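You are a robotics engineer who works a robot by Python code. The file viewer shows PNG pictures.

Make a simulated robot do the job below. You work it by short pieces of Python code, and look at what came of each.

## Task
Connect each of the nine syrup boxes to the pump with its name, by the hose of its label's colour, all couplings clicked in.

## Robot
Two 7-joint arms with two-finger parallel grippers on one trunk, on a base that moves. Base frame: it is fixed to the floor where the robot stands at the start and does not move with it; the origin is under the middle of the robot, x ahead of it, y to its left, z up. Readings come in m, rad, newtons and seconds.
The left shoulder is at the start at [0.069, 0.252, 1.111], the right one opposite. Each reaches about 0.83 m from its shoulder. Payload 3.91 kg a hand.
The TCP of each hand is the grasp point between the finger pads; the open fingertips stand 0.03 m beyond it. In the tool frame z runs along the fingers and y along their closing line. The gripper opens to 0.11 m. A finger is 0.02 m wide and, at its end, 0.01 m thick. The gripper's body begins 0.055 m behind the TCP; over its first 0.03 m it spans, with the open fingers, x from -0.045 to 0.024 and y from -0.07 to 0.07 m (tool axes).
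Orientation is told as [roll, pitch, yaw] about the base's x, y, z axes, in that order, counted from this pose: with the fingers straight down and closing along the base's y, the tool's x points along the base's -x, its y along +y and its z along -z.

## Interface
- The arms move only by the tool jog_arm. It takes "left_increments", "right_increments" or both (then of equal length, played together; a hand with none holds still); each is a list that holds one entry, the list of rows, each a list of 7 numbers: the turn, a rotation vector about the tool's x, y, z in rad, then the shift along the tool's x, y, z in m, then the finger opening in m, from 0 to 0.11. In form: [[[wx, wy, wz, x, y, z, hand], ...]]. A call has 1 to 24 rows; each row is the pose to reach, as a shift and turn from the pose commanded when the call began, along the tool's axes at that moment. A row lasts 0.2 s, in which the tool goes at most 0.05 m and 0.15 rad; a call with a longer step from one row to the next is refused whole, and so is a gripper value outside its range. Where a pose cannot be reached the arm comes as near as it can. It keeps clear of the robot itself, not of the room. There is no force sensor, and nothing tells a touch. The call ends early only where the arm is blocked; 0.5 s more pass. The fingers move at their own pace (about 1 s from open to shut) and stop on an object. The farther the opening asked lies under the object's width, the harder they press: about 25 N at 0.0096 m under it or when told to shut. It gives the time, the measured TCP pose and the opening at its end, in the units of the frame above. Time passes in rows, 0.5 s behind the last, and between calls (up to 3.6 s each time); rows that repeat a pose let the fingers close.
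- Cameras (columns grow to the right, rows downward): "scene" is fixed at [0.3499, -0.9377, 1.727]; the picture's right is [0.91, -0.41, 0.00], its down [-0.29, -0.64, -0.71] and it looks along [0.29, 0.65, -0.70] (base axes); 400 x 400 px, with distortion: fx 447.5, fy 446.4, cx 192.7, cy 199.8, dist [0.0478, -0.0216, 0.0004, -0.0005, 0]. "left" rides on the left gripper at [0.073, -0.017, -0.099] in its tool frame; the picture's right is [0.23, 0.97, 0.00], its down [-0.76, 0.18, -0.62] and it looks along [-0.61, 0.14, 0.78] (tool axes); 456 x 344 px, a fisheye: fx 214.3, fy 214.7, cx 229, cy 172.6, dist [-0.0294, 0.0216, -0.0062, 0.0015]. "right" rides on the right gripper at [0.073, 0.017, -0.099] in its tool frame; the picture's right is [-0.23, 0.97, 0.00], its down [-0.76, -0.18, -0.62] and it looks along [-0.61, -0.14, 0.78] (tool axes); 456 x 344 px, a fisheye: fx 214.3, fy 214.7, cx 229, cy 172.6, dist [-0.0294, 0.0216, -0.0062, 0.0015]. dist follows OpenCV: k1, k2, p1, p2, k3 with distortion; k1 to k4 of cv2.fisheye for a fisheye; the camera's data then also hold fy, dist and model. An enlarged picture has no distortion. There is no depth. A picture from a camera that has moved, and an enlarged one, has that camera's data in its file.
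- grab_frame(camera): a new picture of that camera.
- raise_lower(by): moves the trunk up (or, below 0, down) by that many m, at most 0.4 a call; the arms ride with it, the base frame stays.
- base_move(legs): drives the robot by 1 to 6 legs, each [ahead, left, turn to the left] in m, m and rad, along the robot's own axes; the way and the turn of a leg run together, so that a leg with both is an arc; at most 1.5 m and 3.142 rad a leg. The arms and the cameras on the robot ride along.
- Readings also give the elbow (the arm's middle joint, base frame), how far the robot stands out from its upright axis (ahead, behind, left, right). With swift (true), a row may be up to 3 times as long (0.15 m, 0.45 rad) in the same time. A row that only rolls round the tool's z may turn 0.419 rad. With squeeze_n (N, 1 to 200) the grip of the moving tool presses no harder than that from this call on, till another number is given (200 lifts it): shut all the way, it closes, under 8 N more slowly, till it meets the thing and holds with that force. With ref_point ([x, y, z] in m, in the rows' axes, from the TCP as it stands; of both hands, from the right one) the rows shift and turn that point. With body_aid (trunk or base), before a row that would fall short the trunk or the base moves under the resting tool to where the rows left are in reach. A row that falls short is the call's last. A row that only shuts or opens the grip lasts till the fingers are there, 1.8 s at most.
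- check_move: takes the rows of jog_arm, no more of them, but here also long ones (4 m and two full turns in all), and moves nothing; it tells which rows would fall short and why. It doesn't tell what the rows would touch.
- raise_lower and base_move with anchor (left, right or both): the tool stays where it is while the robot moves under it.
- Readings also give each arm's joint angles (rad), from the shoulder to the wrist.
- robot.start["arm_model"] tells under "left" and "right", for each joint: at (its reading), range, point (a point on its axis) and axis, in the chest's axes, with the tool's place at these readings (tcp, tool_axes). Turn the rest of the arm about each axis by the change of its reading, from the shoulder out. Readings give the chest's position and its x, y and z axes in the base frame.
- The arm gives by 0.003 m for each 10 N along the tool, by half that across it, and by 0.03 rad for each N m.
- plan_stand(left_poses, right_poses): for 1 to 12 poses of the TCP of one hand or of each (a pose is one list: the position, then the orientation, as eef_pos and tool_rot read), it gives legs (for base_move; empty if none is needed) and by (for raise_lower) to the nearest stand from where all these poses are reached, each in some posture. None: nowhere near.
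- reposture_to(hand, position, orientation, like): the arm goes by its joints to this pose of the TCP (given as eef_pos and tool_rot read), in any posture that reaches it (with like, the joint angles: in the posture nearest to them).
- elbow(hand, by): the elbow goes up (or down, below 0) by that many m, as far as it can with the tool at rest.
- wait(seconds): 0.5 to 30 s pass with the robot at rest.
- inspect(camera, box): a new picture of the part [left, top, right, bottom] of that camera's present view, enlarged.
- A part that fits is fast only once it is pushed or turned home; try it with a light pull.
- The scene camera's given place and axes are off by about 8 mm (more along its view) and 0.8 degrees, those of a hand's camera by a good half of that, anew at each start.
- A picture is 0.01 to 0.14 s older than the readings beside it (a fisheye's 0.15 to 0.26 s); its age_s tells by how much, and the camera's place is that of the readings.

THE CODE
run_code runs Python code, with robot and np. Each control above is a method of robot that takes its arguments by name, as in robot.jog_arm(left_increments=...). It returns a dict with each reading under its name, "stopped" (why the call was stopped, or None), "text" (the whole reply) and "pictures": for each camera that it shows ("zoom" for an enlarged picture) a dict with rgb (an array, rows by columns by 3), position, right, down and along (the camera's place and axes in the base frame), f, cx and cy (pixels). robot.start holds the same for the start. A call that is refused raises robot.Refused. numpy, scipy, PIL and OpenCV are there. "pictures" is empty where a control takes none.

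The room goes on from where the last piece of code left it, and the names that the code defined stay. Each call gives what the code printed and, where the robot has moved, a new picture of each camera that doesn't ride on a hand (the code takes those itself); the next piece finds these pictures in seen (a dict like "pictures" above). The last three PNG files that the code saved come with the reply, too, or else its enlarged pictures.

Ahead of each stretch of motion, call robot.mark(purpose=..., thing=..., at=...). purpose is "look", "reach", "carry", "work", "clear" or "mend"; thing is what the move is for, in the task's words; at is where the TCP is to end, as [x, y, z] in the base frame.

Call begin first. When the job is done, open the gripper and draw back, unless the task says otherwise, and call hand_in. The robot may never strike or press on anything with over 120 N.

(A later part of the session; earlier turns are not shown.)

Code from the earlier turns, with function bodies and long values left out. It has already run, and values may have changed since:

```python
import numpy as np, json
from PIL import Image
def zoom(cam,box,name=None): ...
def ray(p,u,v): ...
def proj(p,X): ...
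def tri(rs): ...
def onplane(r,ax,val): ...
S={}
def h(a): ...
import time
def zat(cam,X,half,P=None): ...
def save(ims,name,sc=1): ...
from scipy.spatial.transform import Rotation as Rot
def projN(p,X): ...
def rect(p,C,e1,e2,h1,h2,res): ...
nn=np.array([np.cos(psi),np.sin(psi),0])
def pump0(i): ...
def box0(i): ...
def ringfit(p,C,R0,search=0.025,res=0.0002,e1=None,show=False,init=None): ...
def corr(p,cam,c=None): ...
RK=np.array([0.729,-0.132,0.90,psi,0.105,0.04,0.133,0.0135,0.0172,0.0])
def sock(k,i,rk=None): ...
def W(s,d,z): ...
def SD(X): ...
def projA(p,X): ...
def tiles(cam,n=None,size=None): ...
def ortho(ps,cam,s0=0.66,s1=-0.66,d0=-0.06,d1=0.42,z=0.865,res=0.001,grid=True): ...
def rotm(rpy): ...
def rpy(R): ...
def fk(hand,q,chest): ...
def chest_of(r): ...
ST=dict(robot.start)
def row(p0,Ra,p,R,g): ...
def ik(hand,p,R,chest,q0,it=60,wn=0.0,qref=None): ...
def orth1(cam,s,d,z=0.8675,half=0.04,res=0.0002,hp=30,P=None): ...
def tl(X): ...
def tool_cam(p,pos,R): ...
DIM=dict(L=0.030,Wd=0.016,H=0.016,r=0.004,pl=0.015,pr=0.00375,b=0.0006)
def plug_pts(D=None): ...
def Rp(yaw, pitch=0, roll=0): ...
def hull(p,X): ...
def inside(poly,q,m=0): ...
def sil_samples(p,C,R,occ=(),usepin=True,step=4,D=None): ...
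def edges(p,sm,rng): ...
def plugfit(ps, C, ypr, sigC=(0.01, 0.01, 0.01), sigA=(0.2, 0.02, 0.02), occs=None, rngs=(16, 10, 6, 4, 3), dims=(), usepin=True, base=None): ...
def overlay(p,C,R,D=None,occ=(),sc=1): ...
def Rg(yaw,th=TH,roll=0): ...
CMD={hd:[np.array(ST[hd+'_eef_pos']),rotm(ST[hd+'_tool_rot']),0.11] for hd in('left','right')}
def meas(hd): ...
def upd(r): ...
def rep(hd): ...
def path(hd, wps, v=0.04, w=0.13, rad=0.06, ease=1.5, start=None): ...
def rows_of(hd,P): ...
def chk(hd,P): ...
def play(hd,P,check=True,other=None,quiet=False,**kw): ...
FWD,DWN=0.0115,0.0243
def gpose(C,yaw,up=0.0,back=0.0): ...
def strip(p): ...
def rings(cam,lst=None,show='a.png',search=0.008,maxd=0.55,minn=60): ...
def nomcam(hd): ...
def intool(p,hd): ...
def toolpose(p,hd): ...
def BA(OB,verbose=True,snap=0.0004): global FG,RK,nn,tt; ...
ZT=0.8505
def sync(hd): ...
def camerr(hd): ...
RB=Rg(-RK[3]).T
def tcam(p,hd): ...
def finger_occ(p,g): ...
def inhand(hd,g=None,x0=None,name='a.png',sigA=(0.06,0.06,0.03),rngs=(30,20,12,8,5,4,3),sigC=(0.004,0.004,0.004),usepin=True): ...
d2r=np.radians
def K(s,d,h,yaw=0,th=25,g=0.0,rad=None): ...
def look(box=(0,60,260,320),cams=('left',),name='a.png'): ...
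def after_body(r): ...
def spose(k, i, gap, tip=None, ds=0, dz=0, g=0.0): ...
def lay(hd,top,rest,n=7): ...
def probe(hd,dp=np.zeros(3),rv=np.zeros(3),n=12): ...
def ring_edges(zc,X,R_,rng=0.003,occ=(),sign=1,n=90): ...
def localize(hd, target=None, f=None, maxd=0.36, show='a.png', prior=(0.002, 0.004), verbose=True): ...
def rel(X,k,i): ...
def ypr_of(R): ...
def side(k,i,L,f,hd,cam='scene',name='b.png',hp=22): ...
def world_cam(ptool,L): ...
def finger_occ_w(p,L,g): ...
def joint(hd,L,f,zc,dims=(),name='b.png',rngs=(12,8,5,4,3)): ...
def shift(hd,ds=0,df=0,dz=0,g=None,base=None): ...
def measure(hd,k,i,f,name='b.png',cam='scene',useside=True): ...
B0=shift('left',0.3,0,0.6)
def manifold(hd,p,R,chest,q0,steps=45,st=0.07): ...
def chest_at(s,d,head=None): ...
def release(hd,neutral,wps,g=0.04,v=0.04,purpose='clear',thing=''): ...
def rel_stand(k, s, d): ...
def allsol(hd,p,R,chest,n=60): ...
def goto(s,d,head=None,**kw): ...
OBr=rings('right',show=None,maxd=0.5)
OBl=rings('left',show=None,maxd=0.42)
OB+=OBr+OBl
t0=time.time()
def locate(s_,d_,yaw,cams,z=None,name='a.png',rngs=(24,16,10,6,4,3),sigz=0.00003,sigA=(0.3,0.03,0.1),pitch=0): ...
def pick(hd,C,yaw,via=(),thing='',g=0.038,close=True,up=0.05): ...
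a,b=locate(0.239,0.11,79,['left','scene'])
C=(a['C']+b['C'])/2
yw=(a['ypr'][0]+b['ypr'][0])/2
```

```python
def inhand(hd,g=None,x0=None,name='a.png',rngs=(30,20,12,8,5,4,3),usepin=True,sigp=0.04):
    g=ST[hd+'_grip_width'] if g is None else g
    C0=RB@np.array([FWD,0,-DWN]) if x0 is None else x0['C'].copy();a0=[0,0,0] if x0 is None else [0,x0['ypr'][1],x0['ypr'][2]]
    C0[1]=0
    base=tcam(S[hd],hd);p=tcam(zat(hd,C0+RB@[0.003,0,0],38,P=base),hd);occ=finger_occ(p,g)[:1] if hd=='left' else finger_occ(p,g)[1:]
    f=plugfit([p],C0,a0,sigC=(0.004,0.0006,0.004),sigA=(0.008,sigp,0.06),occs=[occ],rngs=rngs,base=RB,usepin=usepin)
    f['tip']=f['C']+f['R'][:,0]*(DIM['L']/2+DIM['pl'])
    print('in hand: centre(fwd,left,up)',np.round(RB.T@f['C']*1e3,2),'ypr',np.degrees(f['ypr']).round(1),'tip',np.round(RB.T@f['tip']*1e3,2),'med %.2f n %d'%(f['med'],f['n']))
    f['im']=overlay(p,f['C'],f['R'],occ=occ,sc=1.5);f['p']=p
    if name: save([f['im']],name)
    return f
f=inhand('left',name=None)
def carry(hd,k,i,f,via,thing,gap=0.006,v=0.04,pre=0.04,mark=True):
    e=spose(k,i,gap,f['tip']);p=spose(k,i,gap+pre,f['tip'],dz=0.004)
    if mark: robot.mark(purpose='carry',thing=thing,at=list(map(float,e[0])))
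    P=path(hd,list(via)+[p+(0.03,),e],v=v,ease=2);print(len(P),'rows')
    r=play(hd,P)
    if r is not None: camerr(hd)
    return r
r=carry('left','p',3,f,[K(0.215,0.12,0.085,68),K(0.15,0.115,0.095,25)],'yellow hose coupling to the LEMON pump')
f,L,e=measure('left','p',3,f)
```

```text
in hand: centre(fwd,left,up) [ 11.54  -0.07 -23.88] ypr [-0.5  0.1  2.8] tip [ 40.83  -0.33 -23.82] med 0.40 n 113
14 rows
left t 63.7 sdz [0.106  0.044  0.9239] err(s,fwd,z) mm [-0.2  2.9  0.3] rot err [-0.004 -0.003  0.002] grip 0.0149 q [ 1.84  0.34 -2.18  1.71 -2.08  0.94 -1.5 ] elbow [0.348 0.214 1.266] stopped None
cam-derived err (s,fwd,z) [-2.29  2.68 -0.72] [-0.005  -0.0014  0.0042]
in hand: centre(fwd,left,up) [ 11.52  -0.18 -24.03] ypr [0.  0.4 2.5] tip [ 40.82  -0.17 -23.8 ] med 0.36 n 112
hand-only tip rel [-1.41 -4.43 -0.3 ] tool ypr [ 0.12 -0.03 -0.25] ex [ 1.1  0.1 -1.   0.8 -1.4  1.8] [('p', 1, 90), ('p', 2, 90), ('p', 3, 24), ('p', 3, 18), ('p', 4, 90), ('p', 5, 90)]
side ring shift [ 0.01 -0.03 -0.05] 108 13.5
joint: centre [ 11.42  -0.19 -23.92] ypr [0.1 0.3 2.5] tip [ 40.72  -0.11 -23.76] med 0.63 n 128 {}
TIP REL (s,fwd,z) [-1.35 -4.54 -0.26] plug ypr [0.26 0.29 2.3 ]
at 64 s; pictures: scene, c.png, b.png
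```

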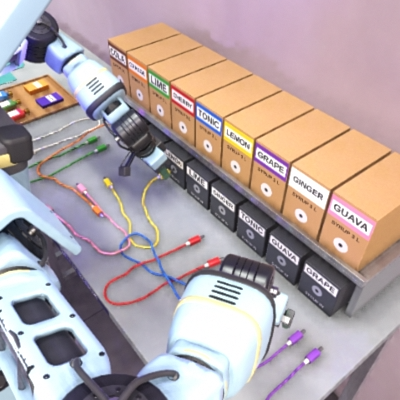

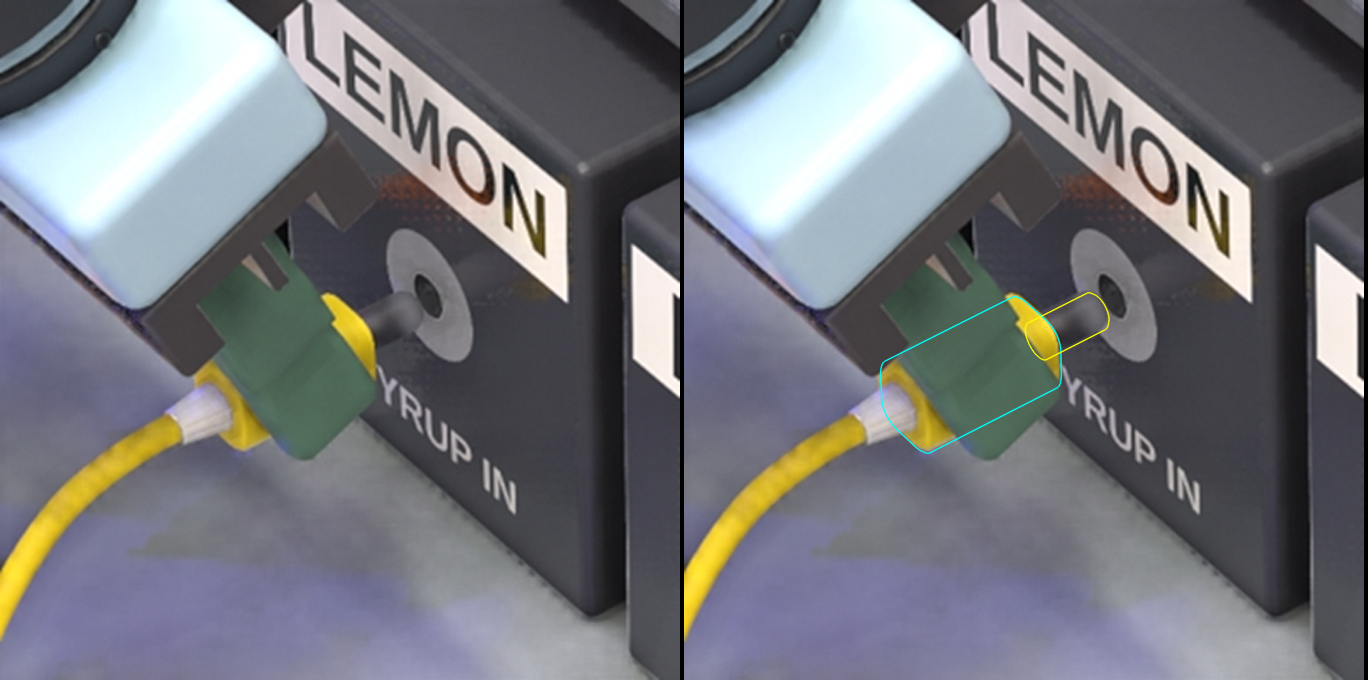

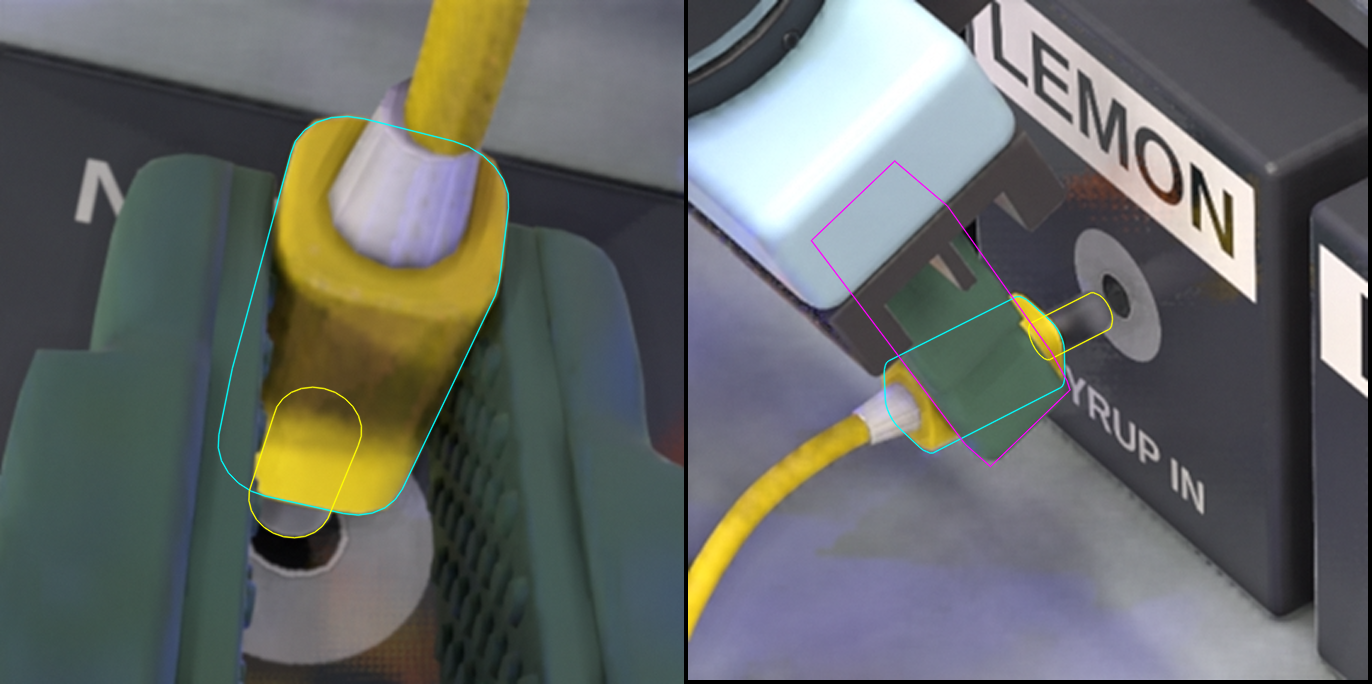

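```python
HOME=14.5
def insert(hd,k,i,f,e,thing,over=5.2,useside=True,cam='scene',pull=1.8):
    global NEUT,B0,HX
    B0=shift(hd,-e[0],0,-e[2]+0.15);gap=-e[1];HX=gap+HOME
    robot.mark(purpose='work',thing=thing,at=list(map(float,shift(hd,df=HX,base=B0)[0])))
    e0=meas(hd)[0]-CMD[hd][0]
    r=play(hd,[shift(hd,df=x,base=B0) for x in (max(0,gap-3.5),gap-1,gap+2,gap+5.5)],check=False,quiet=True)
    lag=((meas(hd)[0]-CMD[hd][0])-e0)@nn*1e3;print('entry lag mm',round(lag,1))
    NEUT=shift(hd,df=HX,base=B0)
    if lag<-3 or r['stopped']:
        print('PIN DID NOT ENTER');return measure(hd,k,i,f,useside=useside,cam=cam)
    r=play(hd,[shift(hd,df=x,base=B0) for x in (gap+10,HX,HX+over*0.6,HX+over,HX+over,HX+1,HX-pull,HX-pull)],check=False)
    print('pull lag mm',round(((meas(hd)[0]-CMD[hd][0])-e0)@nn*1e3,1))
    return measure(hd,k,i,f,useside=useside,cam=cam)
f,L,e=insert('left','p',3,f,e,'yellow coupling into the LEMON pump')
```

```text
entry lag mm -3.3
PIN DID NOT ENTER
in hand: centre(fwd,left,up) [ 11.54  -0.19 -24.06] ypr [-0.   0.6  2.5] tip [ 40.84  -0.2  -23.75] med 0.37 n 112
hand-only tip rel [ 0.21  2.39 -0.4 ] tool ypr [ 0.13 -0.12 -0.27] ex [-0.3 -0.6 -1.9 -0.8  2.3  0.3] [('p', 1, 90), ('p', 2, 90), ('p', 3, 20), ('p', 4, 90), ('p', 5, 90)]
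side ring shift [ 0.01 -0.03 -0.05] 108 13.5
joint: centre [ 12.48  -0.04 -24.74] ypr [0.1 1.3 2.8] tip [ 41.77   0.01 -24.08] med 0.53 n 128 {}
TIP REL (s,fwd,z) [ 0.42  3.33 -0.73] plug ypr [0.22 1.17 2.53]
at 65 s; pictures: scene, c.png, b.png
```

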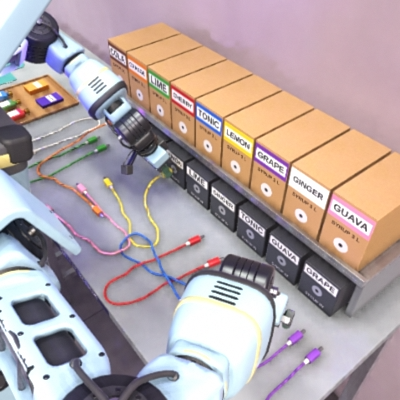

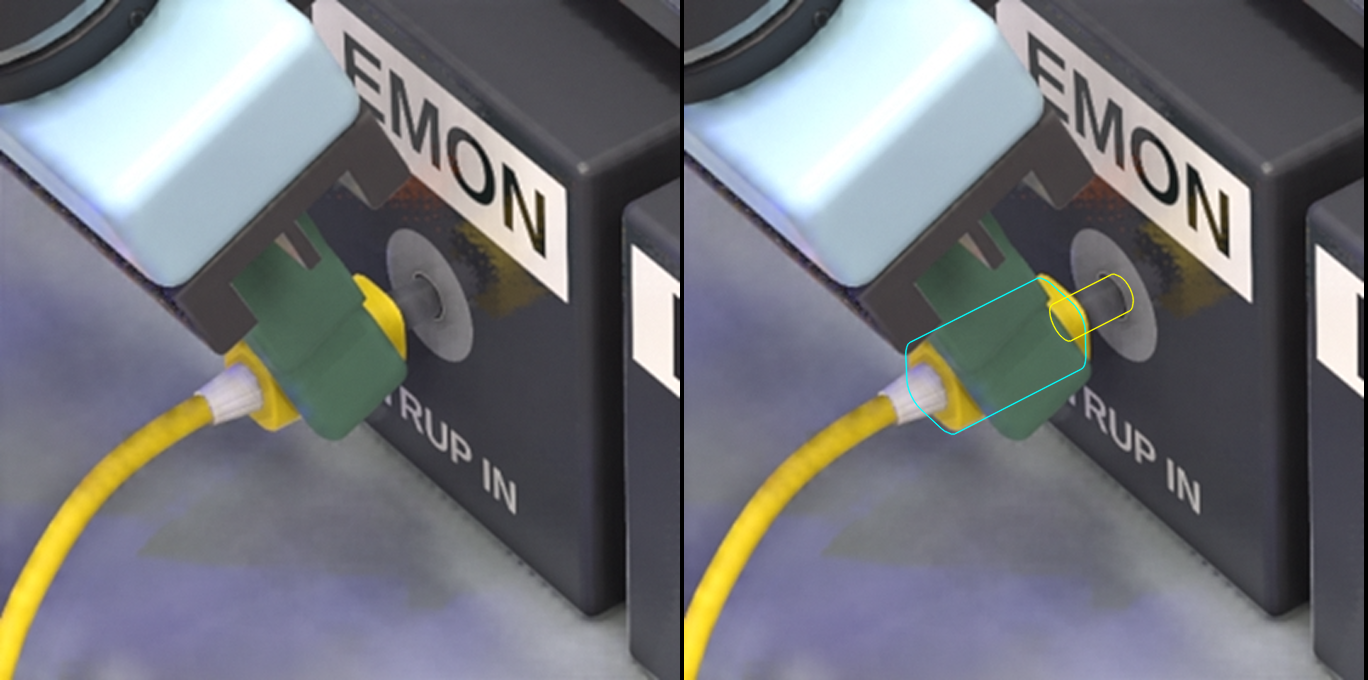

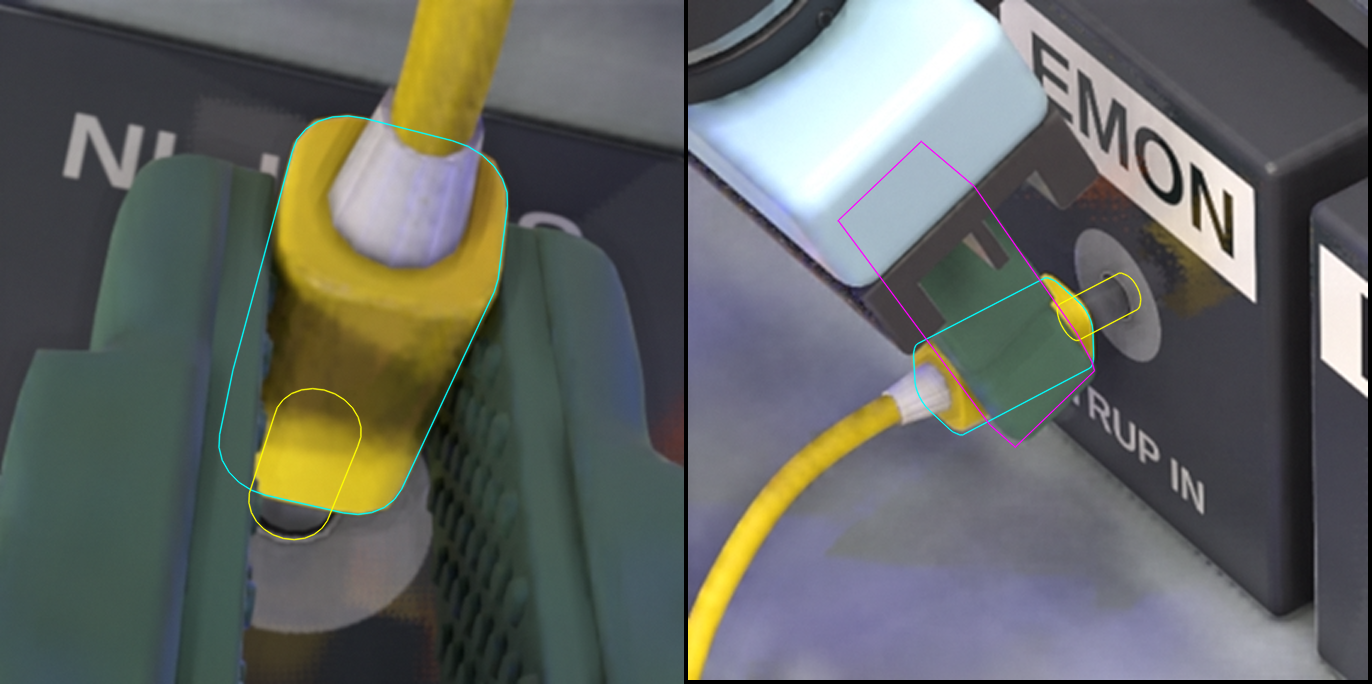

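```python
def press(hd,k,i,f,e,over=5.2,pull=1.8,useside=True,cam='scene'):
    global NEUT,B0,HX
    B0=shift(hd,0,0,float(np.clip(-e[2],-0.5,0.5)));HX=HOME-e[1];NEUT=shift(hd,df=HX,base=B0)
    xs=[x for x in (HX-7,HX-3) if x>1.5]+[HX+0.5,HX+over*0.7,HX+over,HX+over,HX+1,HX-pull,HX-pull]
    r=play(hd,[shift(hd,df=x,base=B0) for x in xs],check=False)
    return measure(hd,k,i,f,useside=useside,cam=cam)
def insert(hd,k,i,f,e,thing,useside=True,cam='scene',**kw):
    B0=shift(hd,-e[0],0,-e[2]+0.2);gap=-e[1]
    robot.mark(purpose='work',thing=thing,at=list(map(float,shift(hd,df=gap+HOME,base=B0)[0])))
    r=play(hd,[shift(hd,df=x,base=B0) for x in (max(0,gap-3.5),gap-1,gap+2,gap+4.5,gap+6)],check=False,quiet=True)
    f,L,e=measure(hd,k,i,f,useside=False)
    if e[1]<2.5 or r['stopped'] or ypr_of(L['R']@RB)[1]<-0.6:
        print('CHECK: entry doubtful');return f,L,e
    return press(hd,k,i,f,e,useside=useside,cam=cam,**kw)
f,L,e=press('left','p',3,f,np.array([0.3,2.8,-0.5]))
```

```text
left t 66.6 sdz [0.1051 0.0256 0.9253] err(s,fwd,z) mm [-2.5  1.3  0.8] rot err [-0.007  0.004 -0.005] grip 0.0149 q [ 1.83  0.32 -2.19  1.63 -2.02  0.9  -1.58] elbow [0.34  0.216 1.264] stopped None
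in hand: centre(fwd,left,up) [ 12.39  -0.06 -24.66] ypr [-0.2  1.8  1.4] tip [ 41.67  -0.17 -23.73] med 0.32 n 113
hand-only tip rel [ 0.   15.88 -0.12] tool ypr [-0.14 -0.44 -0.26] ex [ 0.4 -0.4  0.3  1.6  1.2 -0.6] [('p', 1, 90), ('p', 2, 90), ('p', 3, 15), ('p', 4, 90), ('p', 5, 90), ('b', 1, 17)]
side ring shift [-1.95  7.88 -7.97] 19 15.61
joint: centre [ 11.22  -0.25 -23.79] ypr [-0.2  0.5  1.4] tip [ 40.52  -0.34 -23.55] med 0.44 n 127 {}
TIP REL (s,fwd,z) [-0.17 14.73  0.07] plug ypr [-0.31  0.03  1.1 ]
at 67 s; pictures: scene, c.png, b.png
```

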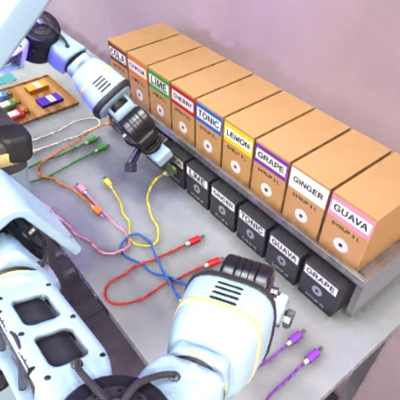

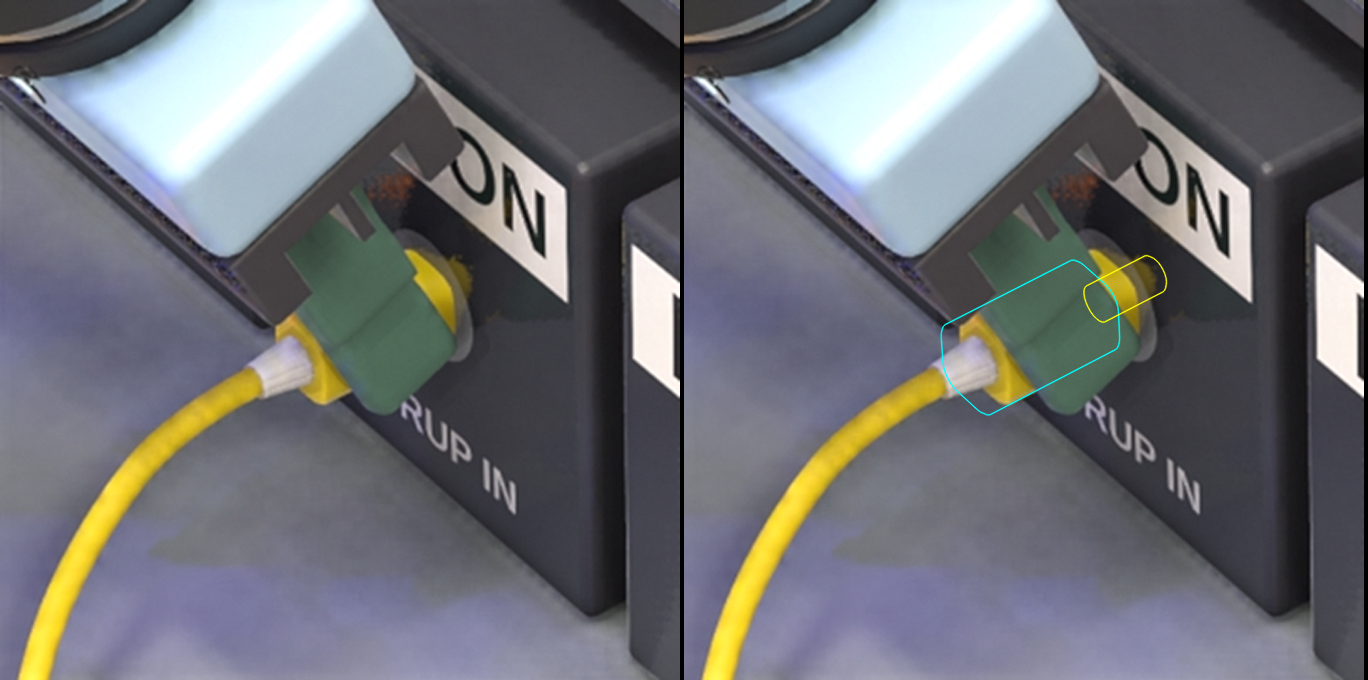

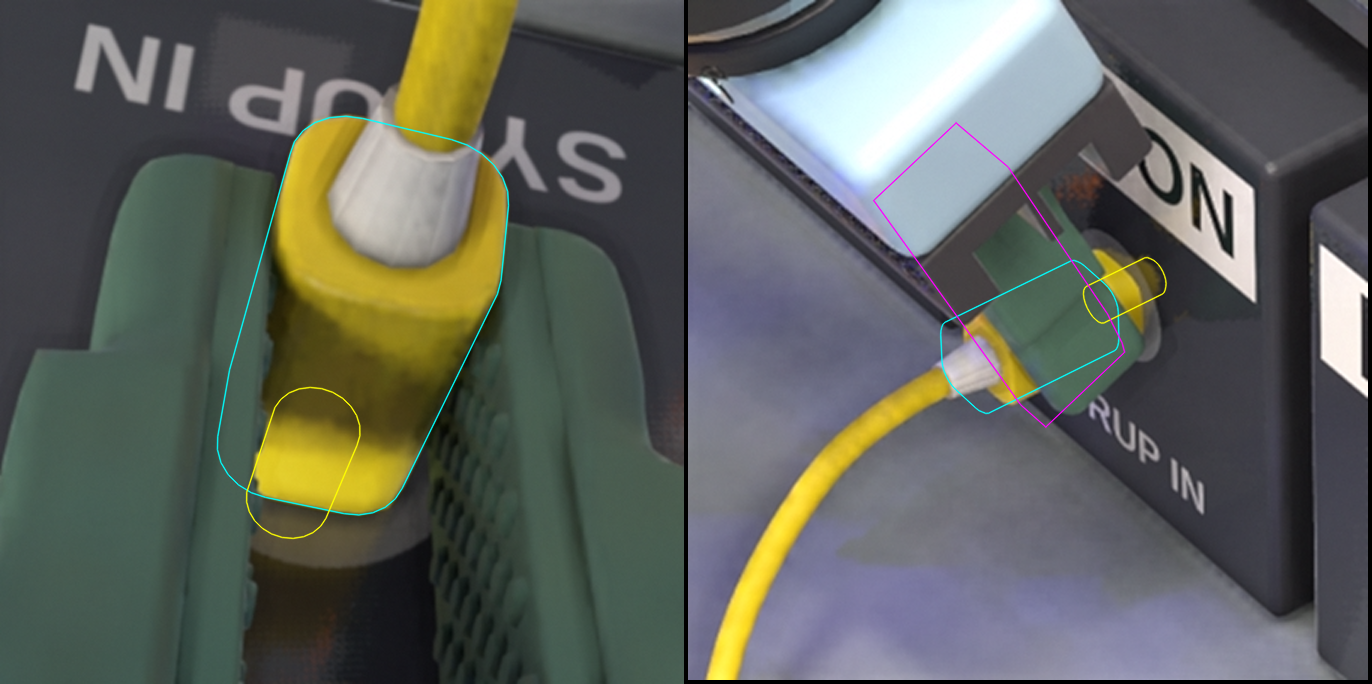

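```python
def side(k,i,L,f,hd,cam='scene',name='b.png',hp=22):
    X=sock(k,i)
    if cam!='scene': S[cam]=robot.grab_frame(camera=cam)['pictures'][cam]
    z=zat(cam,X-0.02*nn,hp,P=corr(S[cam],cam));zc=corr(z,cam)
    q=ringfit(zc,X,RK[7] if k=='p' else RK[8],search=0.006);sh=q['X']-X
    if q['n']>60 and np.linalg.norm(sh)<(0.002 if cam=='scene' else 0.006): zc['position']=zc['position']-sh
    return zc
def measure(hd,k,i,f,name='b.png',cam='scene',useside=True):
    S[hd]=robot.grab_frame(camera=hd)['pictures'][hd]
    f=inhand(hd,x0=f,name=None,rngs=(14,10,6,4,3))
    L=localize(hd,(k,i),f,verbose=False)
    e=rel(L['p']+L['R']@f['tip'],k,i)
    print('hand-only tip rel',e,'depth_eq %.1f'%(e[1]+e[2]/0.52),'tool ypr',ypr_of(L['R']@RB),'ex',np.round(L['ex']*1e3,1),[(d[4],d[5],len(d[3])) for d in L['dat']])
    if useside:
        zc=side(k,i,L,f,hd,cam=cam);fj=joint(hd,L,f,zc,name=name,rngs=(8,6,4,3))
        ej=rel(L['p']+L['R']@fj['tip'],k,i);print('joint tip rel',ej,'plug ypr',ypr_of(L['R']@fj['R']))
        if np.abs(ej-e).max()<2: e=(e+ej)/2
    else: save([f['im']],name)
    print('TIP REL',e)
    return f,L,e
Cw=W(0.482,0.28,ZT+0.008)
pw,Rw_=gpose(Cw,np.pi-1e-3,up=0.07,back=0.005)
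r=release('left',NEUT,[K(0.20,0.15,0.17,35,25,0.038),K(0.36,0.23,0.17,115,25,0.038),(pw,Rw_,0.038)],g=0.038,thing='yellow coupling in the LEMON pump, on to the white hose')
camerr('left')
def top(cam='scene',boxes=None,name='a.png',**kw):
    ps=[robot.grab_frame(camera=cam)['pictures'][cam]]+[zoom(cam,list(b)) for b in (boxes or [(0,110,130,240),(90,130,220,260),(60,210,190,340),(160,190,290,320),(150,270,280,400),(240,270,370,400)])]
    im=ortho(ps,cam,z=ZT+0.004,**kw)
    if name: Image.fromarray(im).save(name)
    return im
top()
save([S['left']['rgb'][::-1,::-1]],'b.png',2)
```

```text
left t 73.3 sdz [0.4799 0.2628 0.9535] err(s,fwd,z) mm [-2.1  0.7  0.7] rot err [-0.002  0.004  0.   ] grip 0.0379 q [ 1.91  1.37 -2.15  1.83 -1.46  1.56  0.43] elbow [0.581 0.444 1.25 ] stopped None
cam-derived err (s,fwd,z) [-1.39  0.2  -2.35] [-0.0014  0.004  -0.0011]
at 73 s; pictures: scene, a.png, b.png
```

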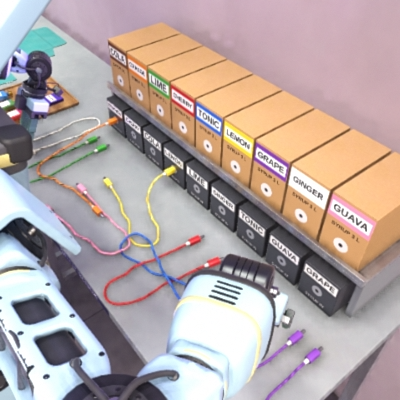

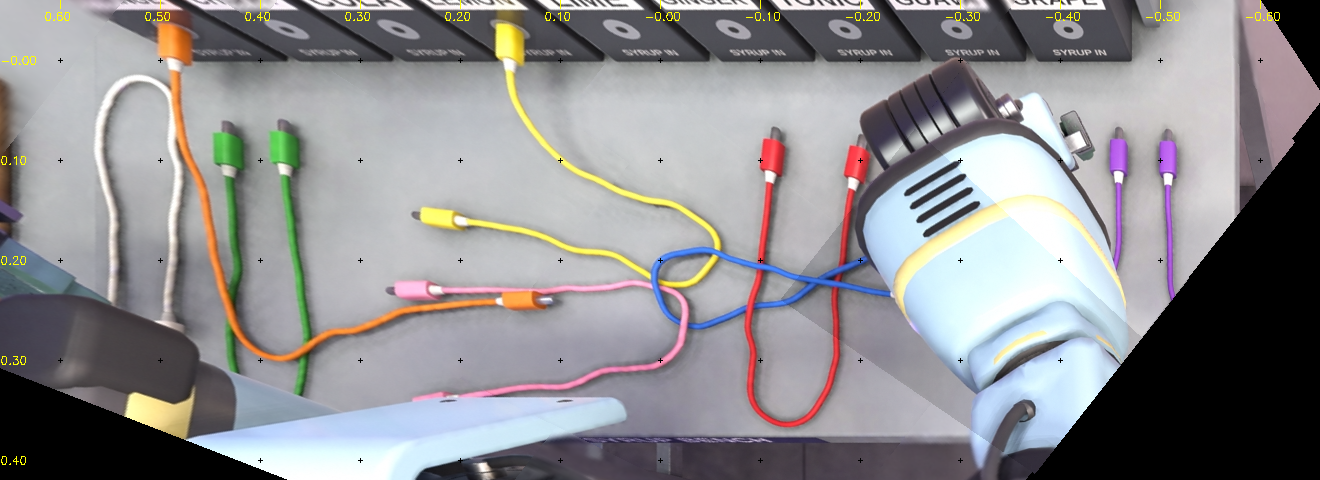

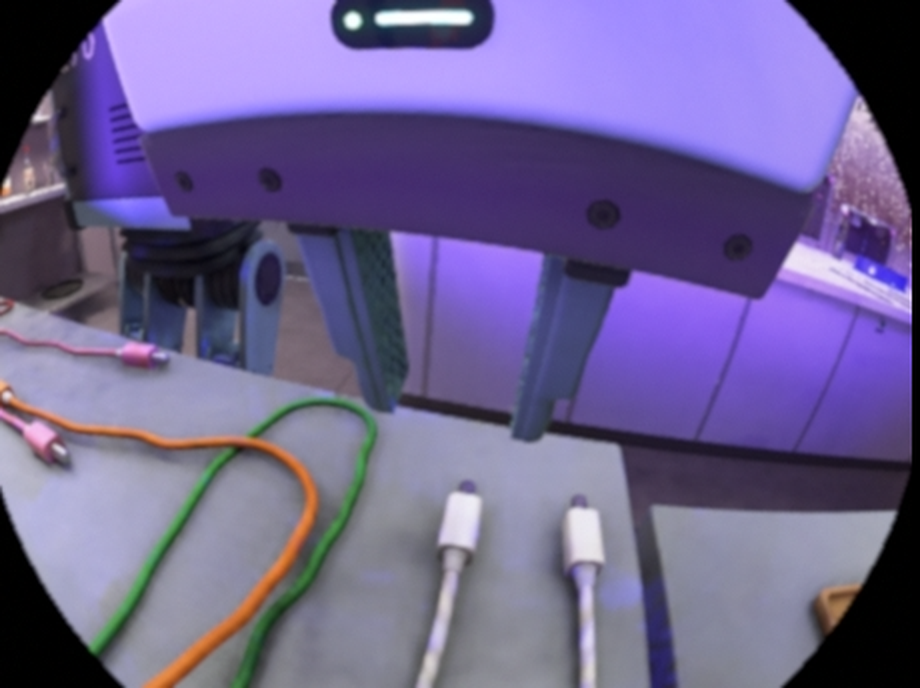

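```python
a,=locate(0.482,0.28,180,['left'])
def toCmd(hd,C):
    # express a point seen by the hand camera relative to the commanded pose (halving the reading noise)
    p,_=toolpose(S[hd],hd);pm=(p+meas(hd)[0])/2
    CMD[hd][0]=(CMD[hd][0]+2*pm)/3
    d=CMD[hd][0]-p;d[2]=0
    return C+d
print(a['med'])
```

```text
left plug [0.4886 0.2751 0.8585] ypr [183.6  -1.4   0.9] med 0.18 n 124
0.18045559841617176
at 73 s; pictures: a.png
```

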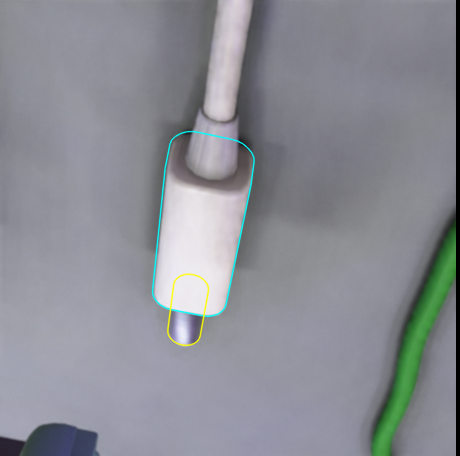

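```python
def fuse(hd):
    S[hd]=robot.grab_frame(camera=hd)['pictures'][hd]
    p1,R1=toolpose(S[hd],hd);p2,R2=meas(hd);p0,R0_=CMD[hd][:2]
    p=0.4*p0+0.3*p1+0.3*p2;R=Rot.from_matrix([R0_,R1,R2]).mean([0.4,0.3,0.3]).as_matrix()
    return dict(p=p,R=R)
def locate(s_,d_,yaw,cams,z=None,name='a.png',rngs=(24,16,10,6,4,3),sigz=0.00003,sigA=(0.3,0.03,0.1),pitch=0):
    X=W(s_,d_,ZT+0.008 if z is None else z);out=[];ims=[]
    for c in cams:
        if c=='scene':
            p=corr(zat(c,X,24,P=corr(S[c],c)),c)
        else:
            F=fuse(c);b=corr(S[c],c);D=np.linalg.norm(X-b['position'])
            p=world_cam(tcam(zat(c,X,int(np.clip(214*0.045/D,22,45)),P=b),c),F)
        f=plugfit([p],X,[d2r(yaw),d2r(pitch),0],sigC=(0.015,0.015,sigz),sigA=sigA,rngs=rngs)
        print(c,'plug',SD(f['C']),'ypr',np.degrees(f['ypr']).round(1),'med %.2f n %d'%(f['med'],f['n']))
        ims.append(overlay(p,f['C'],f['R']));out.append(f)
    if name: save(ims,name)
    return out
def adopt(hd):
    F=fuse(hd);CMD[hd][0]=F['p'];CMD[hd][1]=F['R']
a,=locate(0.4886,0.2751,183.6,['left'],rngs=(10,6,4,3));adopt('left')
r=pick('left',a['C'],a['ypr'][0],thing='white hose coupling',up=0.035)
f=inhand('left',name='b.png')
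via=[K(0.475,0.225,0.19,155,25),K(0.36,0.22,0.31,85,35),K(0.15,0.26,0.35,15,45),K(-0.07,0.27,0.32,-30,45),K(-0.125,0.19,0.17,-15,30)]
P=path('left',via+[spose('p',5,0.046,f['tip']),spose('p',5,0.006,f['tip'])],ease=2);print(len(P),chk('left',P))
q=np.array(ST['left_joint angles'])
for p,R,g in P:
    q,e_,PP=ik('left',p,R,chest_of(ST),q);print(q.round(2),round(e_,3))
```

```text
left plug [0.4887 0.2765 0.8585] ypr [183.5  -1.1  -0.1] med 0.65 n 121
left t 75.2 sdz [0.4903 0.2632 0.8851] err(s,fwd,z) mm [0.8 1.8 2.3] rot err [-0.001 -0.001  0.001] grip 0.0149 q [ 1.71  1.31 -2.14  1.71 -1.47  1.37  0.41] elbow [0.575 0.425 1.231] stopped None
cam-derived err (s,fwd,z) [0.82 2.57 0.73] [ 0.0015 -0.0018  0.0002]
in hand: centre(fwd,left,up) [ 13.34  -0.21 -25.15] ypr [ 0.  -0.1  2.2] tip [ 42.64  -0.21 -25.18] med 0.33 n 109
40 left hand would fall short: row 12, 13, 14, 15, 16, 17, 18, 19, 20, 21, 22, 23, 24 (row 12: joint 4 at its end (1 is at the shoulder); short by 0.028 m and 0.157 rad; another posture of the arm reaches the last pose; with body_aid the robot looks for a place from which the rows are in reach)
[ 1.73  1.31 -2.14  1.72 -1.48  1.4   0.4 ] 0.0
[ 1.79  1.32 -2.12  1.77 -1.49  1.48  0.36] 0.0
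[ 1.87  1.33 -2.09  1.82 -1.51  1.6   0.29] 0.0
[ 1.94  1.32 -2.05  1.85 -1.51  1.7   0.22] 0.0
[ 1.99  1.31 -2.03  1.89 -1.52  1.78  0.15] 0.0
[ 2.02  1.28 -2.01  1.94 -1.53  1.84  0.09] 0.0
[ 2.05  1.26 -2.    1.98 -1.54  1.89  0.03] 0.0
[ 2.08  1.23 -1.99  2.03 -1.55  1.92 -0.03] 0.0
[ 2.1   1.2  -1.98  2.08 -1.56  1.95 -0.09] 0.0
[ 2.12  1.17 -1.96  2.13 -1.57  1.98 -0.15] 0.0
[ 2.18  1.13 -2.    2.17 -1.57  1.98 -0.21] 0.0
[ 2.23  1.1  -2.02  2.21 -1.57  1.98 -0.28] 0.0
[ 2.27  1.06 -2.02  2.26 -1.57  1.97 -0.34] 0.0
[ 2.29  1.02 -2.    2.3  -1.57  1.98 -0.4 ] 0.0
[ 2.31  0.99 -1.98  2.35 -1.57  1.97 -0.45] 0.0
[ 2.32  0.94 -1.95  2.39 -1.58  1.96 -0.49] 0.0
[ 2.33  0.89 -1.92  2.44 -1.58  1.94 -0.52] 0.0
[ 2.34  0.84 -1.89  2.48 -1.58  1.92 -0.55] 0.001
[ 2.36  0.76 -1.88  2.48 -1.57  1.88 -0.59] 0.01
[ 2.39  0.68 -1.87  2.48 -1.56  1.83 -0.64] 0.018
[ 2.44  0.61 -1.87  2.48 -1.56  1.77 -0.69] 0.025
[ 2.49  0.54 -1.87  2.48 -1.55  1.7  -0.74] 0.029
[ 2.54  0.47 -1.87  2.48 -1.55  1.62 -0.79] 0.032
[ 2.59  0.4  -1.87  2.48 -1.57  1.54 -0.84] 0.032
[ 2.62  0.33 -1.86  2.48 -1.59  1.45 -0.87] 0.03
[ 2.64  0.26 -1.86  2.48 -1.65  1.36 -0.89] 0.023
[ 2.64  0.19 -1.85  2.48 -1.72  1.28 -0.9 ] 0.013
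[ 2.61  0.15 -1.84  2.48 -1.82  1.24 -0.92] 0.001
[ 2.58  0.09 -1.83  2.43 -1.89  1.18 -0.98] 0.0
[ 2.53  0.02 -1.84  2.35 -1.95  1.12 -1.05] 0.0
[ 2.46 -0.06 -1.89  2.25 -1.98  1.08 -1.08] 0.0
[ 2.38 -0.12 -1.95  2.14 -1.97  1.06 -1.1 ] 0.0
[ 2.3  -0.18 -2.01  2.02 -1.94  1.04 -1.12] 0.0
[ 2.22 -0.23 -2.06  1.89 -1.9   1.01 -1.16] 0.0
[ 2.14 -0.26 -2.12  1.76 -1.86  0.99 -1.2 ] 0.0
[ 2.06 -0.28 -2.17  1.63 -1.83  0.97 -1.24] 0.0
[ 1.98 -0.29 -2.22  1.5  -1.8   0.95 -1.28] 0.0
[ 1.9  -0.29 -2.25  1.34 -1.75  0.93 -1.37] 0.0
[ 1.84 -0.3  -2.26  1.2  -1.7   0.93 -1.48] 0.0
[ 1.83 -0.3  -2.25  1.16 -1.69  0.93 -1.53] 0.0
at 75 s; pictures: scene, a.png, b.png
```

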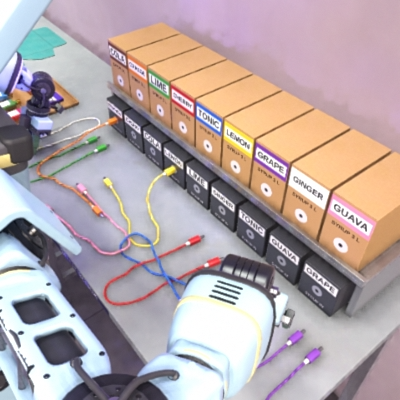

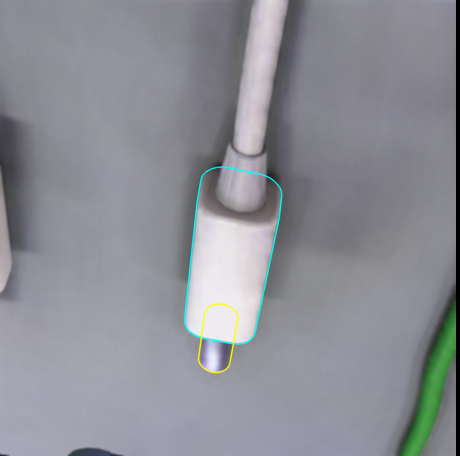

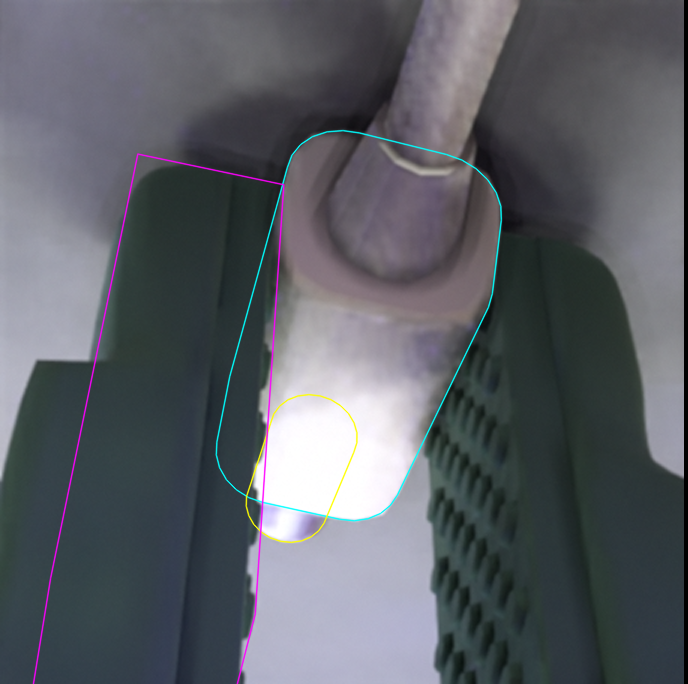

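```python
via=[K(0.48,0.21,0.17,155,25),K(0.38,0.145,0.27,90,25),K(0.16,0.16,0.29,25,27),K(-0.02,0.24,0.31,-12,33),K(-0.12,0.275,0.28,-22,35),K(-0.125,0.18,0.15,-12,28)]
P=path('left',via+[spose('p',5,0.046,f['tip']),spose('p',5,0.006,f['tip'])],ease=2,w=0.14);print(len(P),chk('left',P))
def sim(hd,P,every=3):
    q=np.array(ST[hd+'_joint angles'])
    for n,(p,R,g) in enumerate(P):
        q,e_,PP=ik(hd,p,R,chest_of(ST),q)
        if n%every==0 or e_>1e-3: print(n,q.round(2),round(e_,3),'wrist',SD(PP[5]).round(2))
sim('left',P)
```

```text
37 left hand would fall short: row 16, 17, 18, 19, 20, 21, 22, 23, 24 (row 16: joint 1, 3, 7 at its end (1 is at the shoulder); short by 0.006 m and 1.082 rad; another posture of the arm reaches the last pose; with body_aid the robot looks for a place from which the rows are in reach)
0 [ 1.73  1.31 -2.14  1.72 -1.48  1.4   0.4 ] 0.0 wrist [0.49 0.18 1.06]
3 [ 1.92  1.28 -2.06  1.8  -1.52  1.68  0.16] 0.0 wrist [0.45 0.15 1.16]
6 [ 2.02  1.19 -2.01  1.88 -1.57  1.81 -0.1 ] 0.0 wrist [0.4  0.13 1.22]
9 [ 2.08  1.09 -1.97  1.95 -1.62  1.83 -0.37] 0.0 wrist [0.34 0.14 1.26]
12 [ 2.13  1.   -1.93  2.04 -1.65  1.82 -0.62] 0.0 wrist [0.29 0.15 1.29]
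15 [ 2.14  0.88 -1.88  2.16 -1.68  1.75 -0.79] 0.0 wrist [0.22 0.19 1.3 ]
18 [ 2.14  0.72 -1.82  2.23 -1.71  1.67 -0.96] 0.0 wrist [0.16 0.22 1.31]
21 [ 2.14  0.52 -1.74  2.27 -1.74  1.58 -1.11] 0.0 wrist [0.09 0.27 1.31]
24 [ 2.15  0.23 -1.65  2.27 -1.78  1.52 -1.18] 0.0 wrist [0.02 0.33 1.32]
27 [ 2.12 -0.08 -1.66  2.11 -1.89  1.45 -1.22] 0.0 wrist [-0.06  0.36  1.29]
30 [ 1.94 -0.16 -1.86  1.84 -2.    1.32 -1.28] 0.0 wrist [-0.1  0.3  1.2]
33 [ 1.76 -0.17 -1.99  1.49 -2.01  1.2  -1.38] 0.0 wrist [-0.11  0.2   1.12]
36 [ 1.67 -0.21 -2.    1.16 -1.94  1.11 -1.58] 0.0 wrist [-0.11  0.13  1.1 ]
at 75 s; pictures: scene
```

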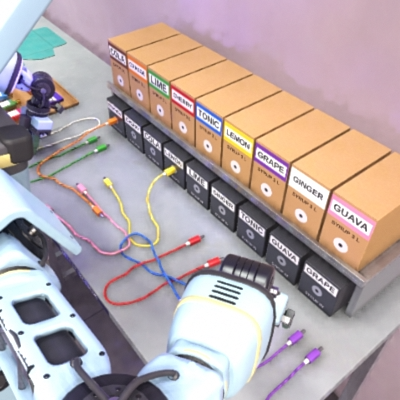

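```python
def rows_of(hd,P):
    out=[];prev=np.zeros(3)
    for p,R,g in P:
        r_=np.array(row(CMD[hd][0],CMD[hd][1],p,R,g));v=r_[:3];n=np.linalg.norm(v)
        if n>1e-6:
            alt=v*(1-2*np.pi/n)
            if np.linalg.norm(alt-prev)<np.linalg.norm(v-prev): v=alt
        prev=v.copy();r_[:3]=v;out.append([float(x) for x in r_])
    return out
t=chk('left',P);print(t)
if 'every row' in t:
    robot.mark(purpose='carry',thing='white hose coupling to the GINGER pump',at=list(map(float,P[-1][0])))
    r=play('left',P[:22],check=False)
    look((0,60,260,320),cams=('left',))
```

```text
every row is in reach
left t 80.1 sdz [0.118  0.1805 1.1451] err(s,fwd,z) mm [-0.8 -1.8  0. ] rot err [-0.003 -0.002  0.002] grip 0.015 q [ 2.12  0.52 -1.72  2.28 -1.74  1.6  -1.1 ] elbow [0.397 0.254 1.36 ] stopped None
at 81 s; pictures: scene, a.png
```

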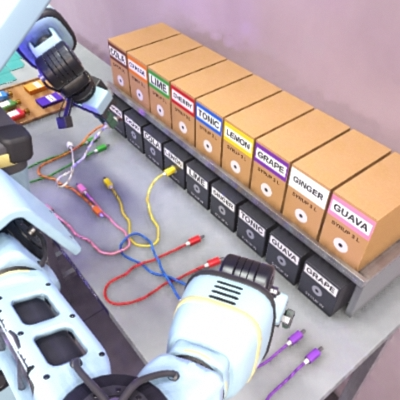

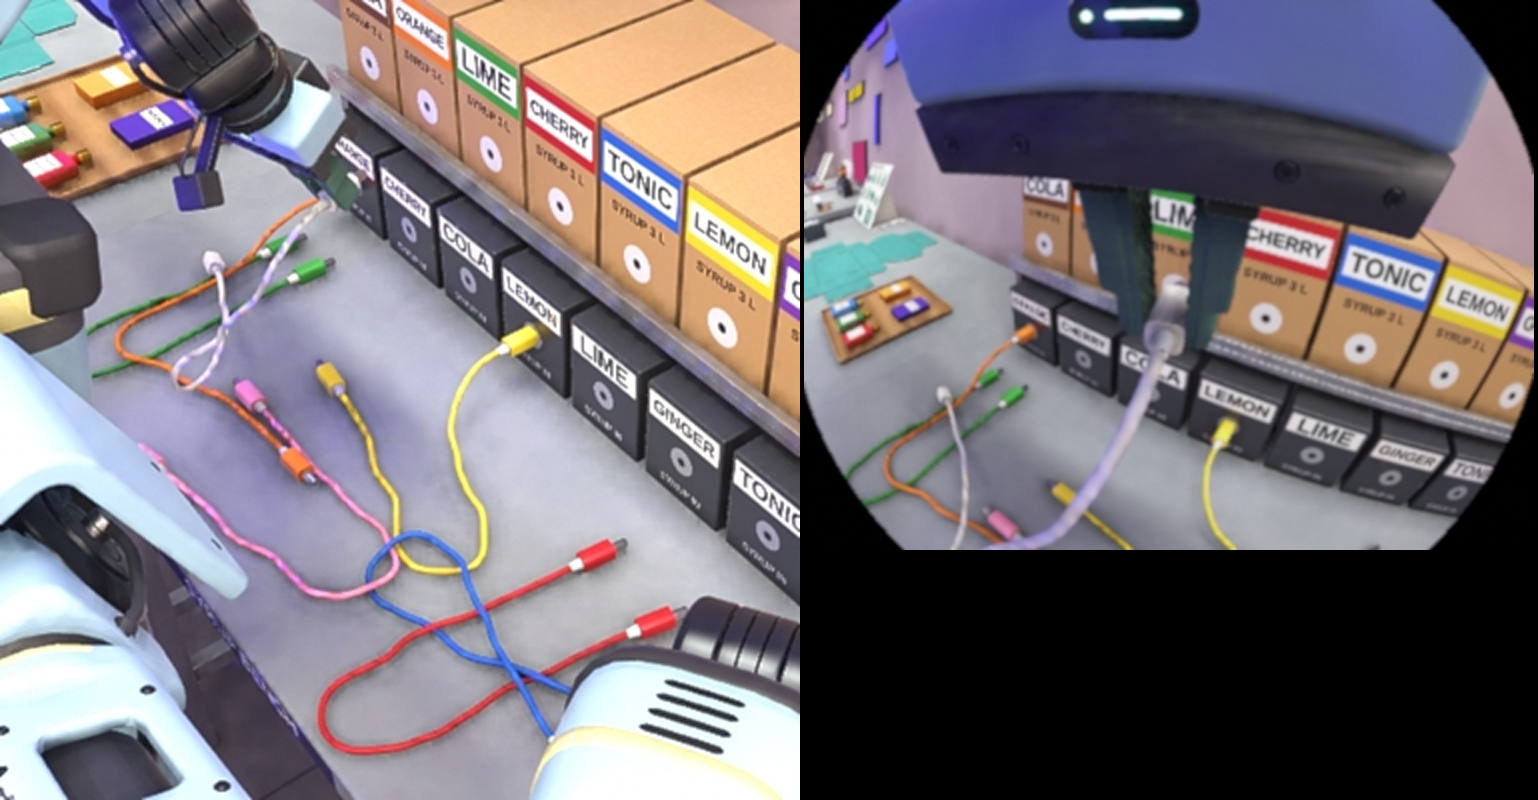

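```python
a=zoom('scene',[45,125,115,195]);b=zat('left',W(0.44,0.17,0.87),30,P=corr(S['left'],'left'))
save([a,b['rgb'][::-1,::-1]],'a.png',1.6)
```

```text
at 81 s; pictures: a.png
```

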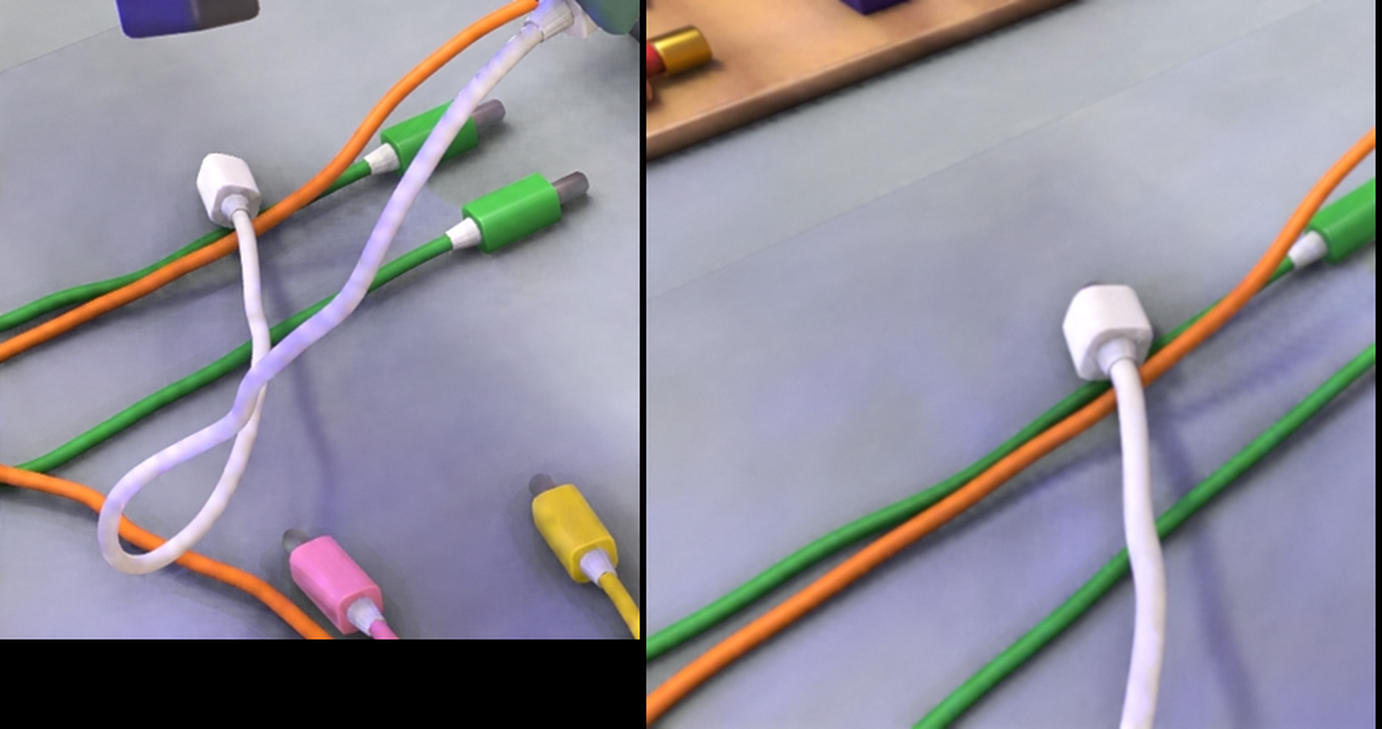

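```python
for k in [(-0.12,0.27,0.54,-70,80),(-0.12,0.27,0.50,-60,70),(-0.15,0.28,0.45,-60,60),(-0.18,0.29,0.42,-65,65),(-0.2,0.30,0.40,-70,70),(-0.1,0.25,0.56,-55,85),(-0.22,0.32,0.36,-70,60)]:
    P=path('left',[K(0.0,0.21,(0.3+k[2])/2,k[3]/2+5,(27+k[4])/2),K(*k)],w=0.14);t=chk('left',P)
    q=np.array(ST['left_joint angles'])
    for p,R,g in P: q,e_,PP=ik('left',p,R,chest_of(ST),q)
    print(k,len(P),t[:130],q.round(2),SD(PP[5]).round(2))
```

```text
(-0.12, 0.27, 0.54, -70, 80) 14 every row is in reach [ 2.16  0.36 -1.31  2.23 -2.26  0.75 -1.85] [0.06 0.33 1.42]
(-0.12, 0.27, 0.5, -60, 70) 13 every row is in reach [ 2.22  0.28 -1.35  2.25 -2.17  0.99 -1.77] [0.03 0.36 1.42]
(-0.15, 0.28, 0.45, -60, 60) 12 every row is in reach [ 2.2   0.14 -1.4   2.18 -2.07  1.05 -1.8 ] [-0.01  0.36  1.4 ]
(-0.18, 0.29, 0.42, -65, 65) 13 every row is in reach [ 2.13  0.07 -1.49  2.19 -2.32  0.97 -1.71] [-0.02  0.36  1.35]
(-0.2, 0.3, 0.4, -70, 70) 14 every row is in reach [ 2.05  0.03 -1.55  2.19 -2.54  0.91 -1.65] [-0.03  0.36  1.32]
(-0.1, 0.25, 0.56, -55, 85) 13 every row is in reach [ 2.26  0.36 -1.35  2.27 -2.42  1.01 -1.59] [0.06 0.36 1.43]
(-0.22, 0.32, 0.36, -70, 60) 14 every row is in reach [ 2.06 -0.09 -1.57  2.11 -2.37  0.95 -1.72] [-0.07  0.38  1.31]
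at 81 s; pictures: scene
```

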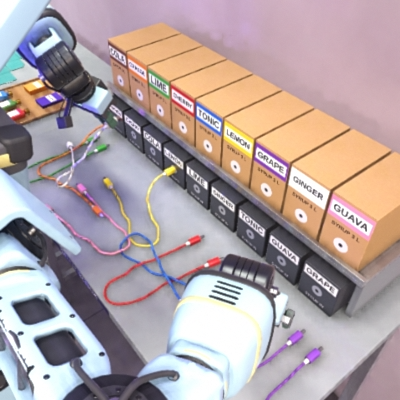

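```python
P=path('left',[K(0.03,0.205,0.45,-30,57),K(-0.09,0.295,0.545,-72,82)],w=0.14,v=0.035)
r=play('left',P)
look((0,60,260,320),cams=('right',))
```

```text
left t 84.9 sdz [-0.0905  0.2945  1.3963] err(s,fwd,z) mm [-0.5  0.5  0.8] rot err [-0.004 -0.001 -0.001] grip 0.015 q [ 2.13  0.45 -1.26  2.35 -2.27  0.75 -1.82] elbow [0.38  0.256 1.382] stopped None
at 86 s; pictures: scene, a.png
```

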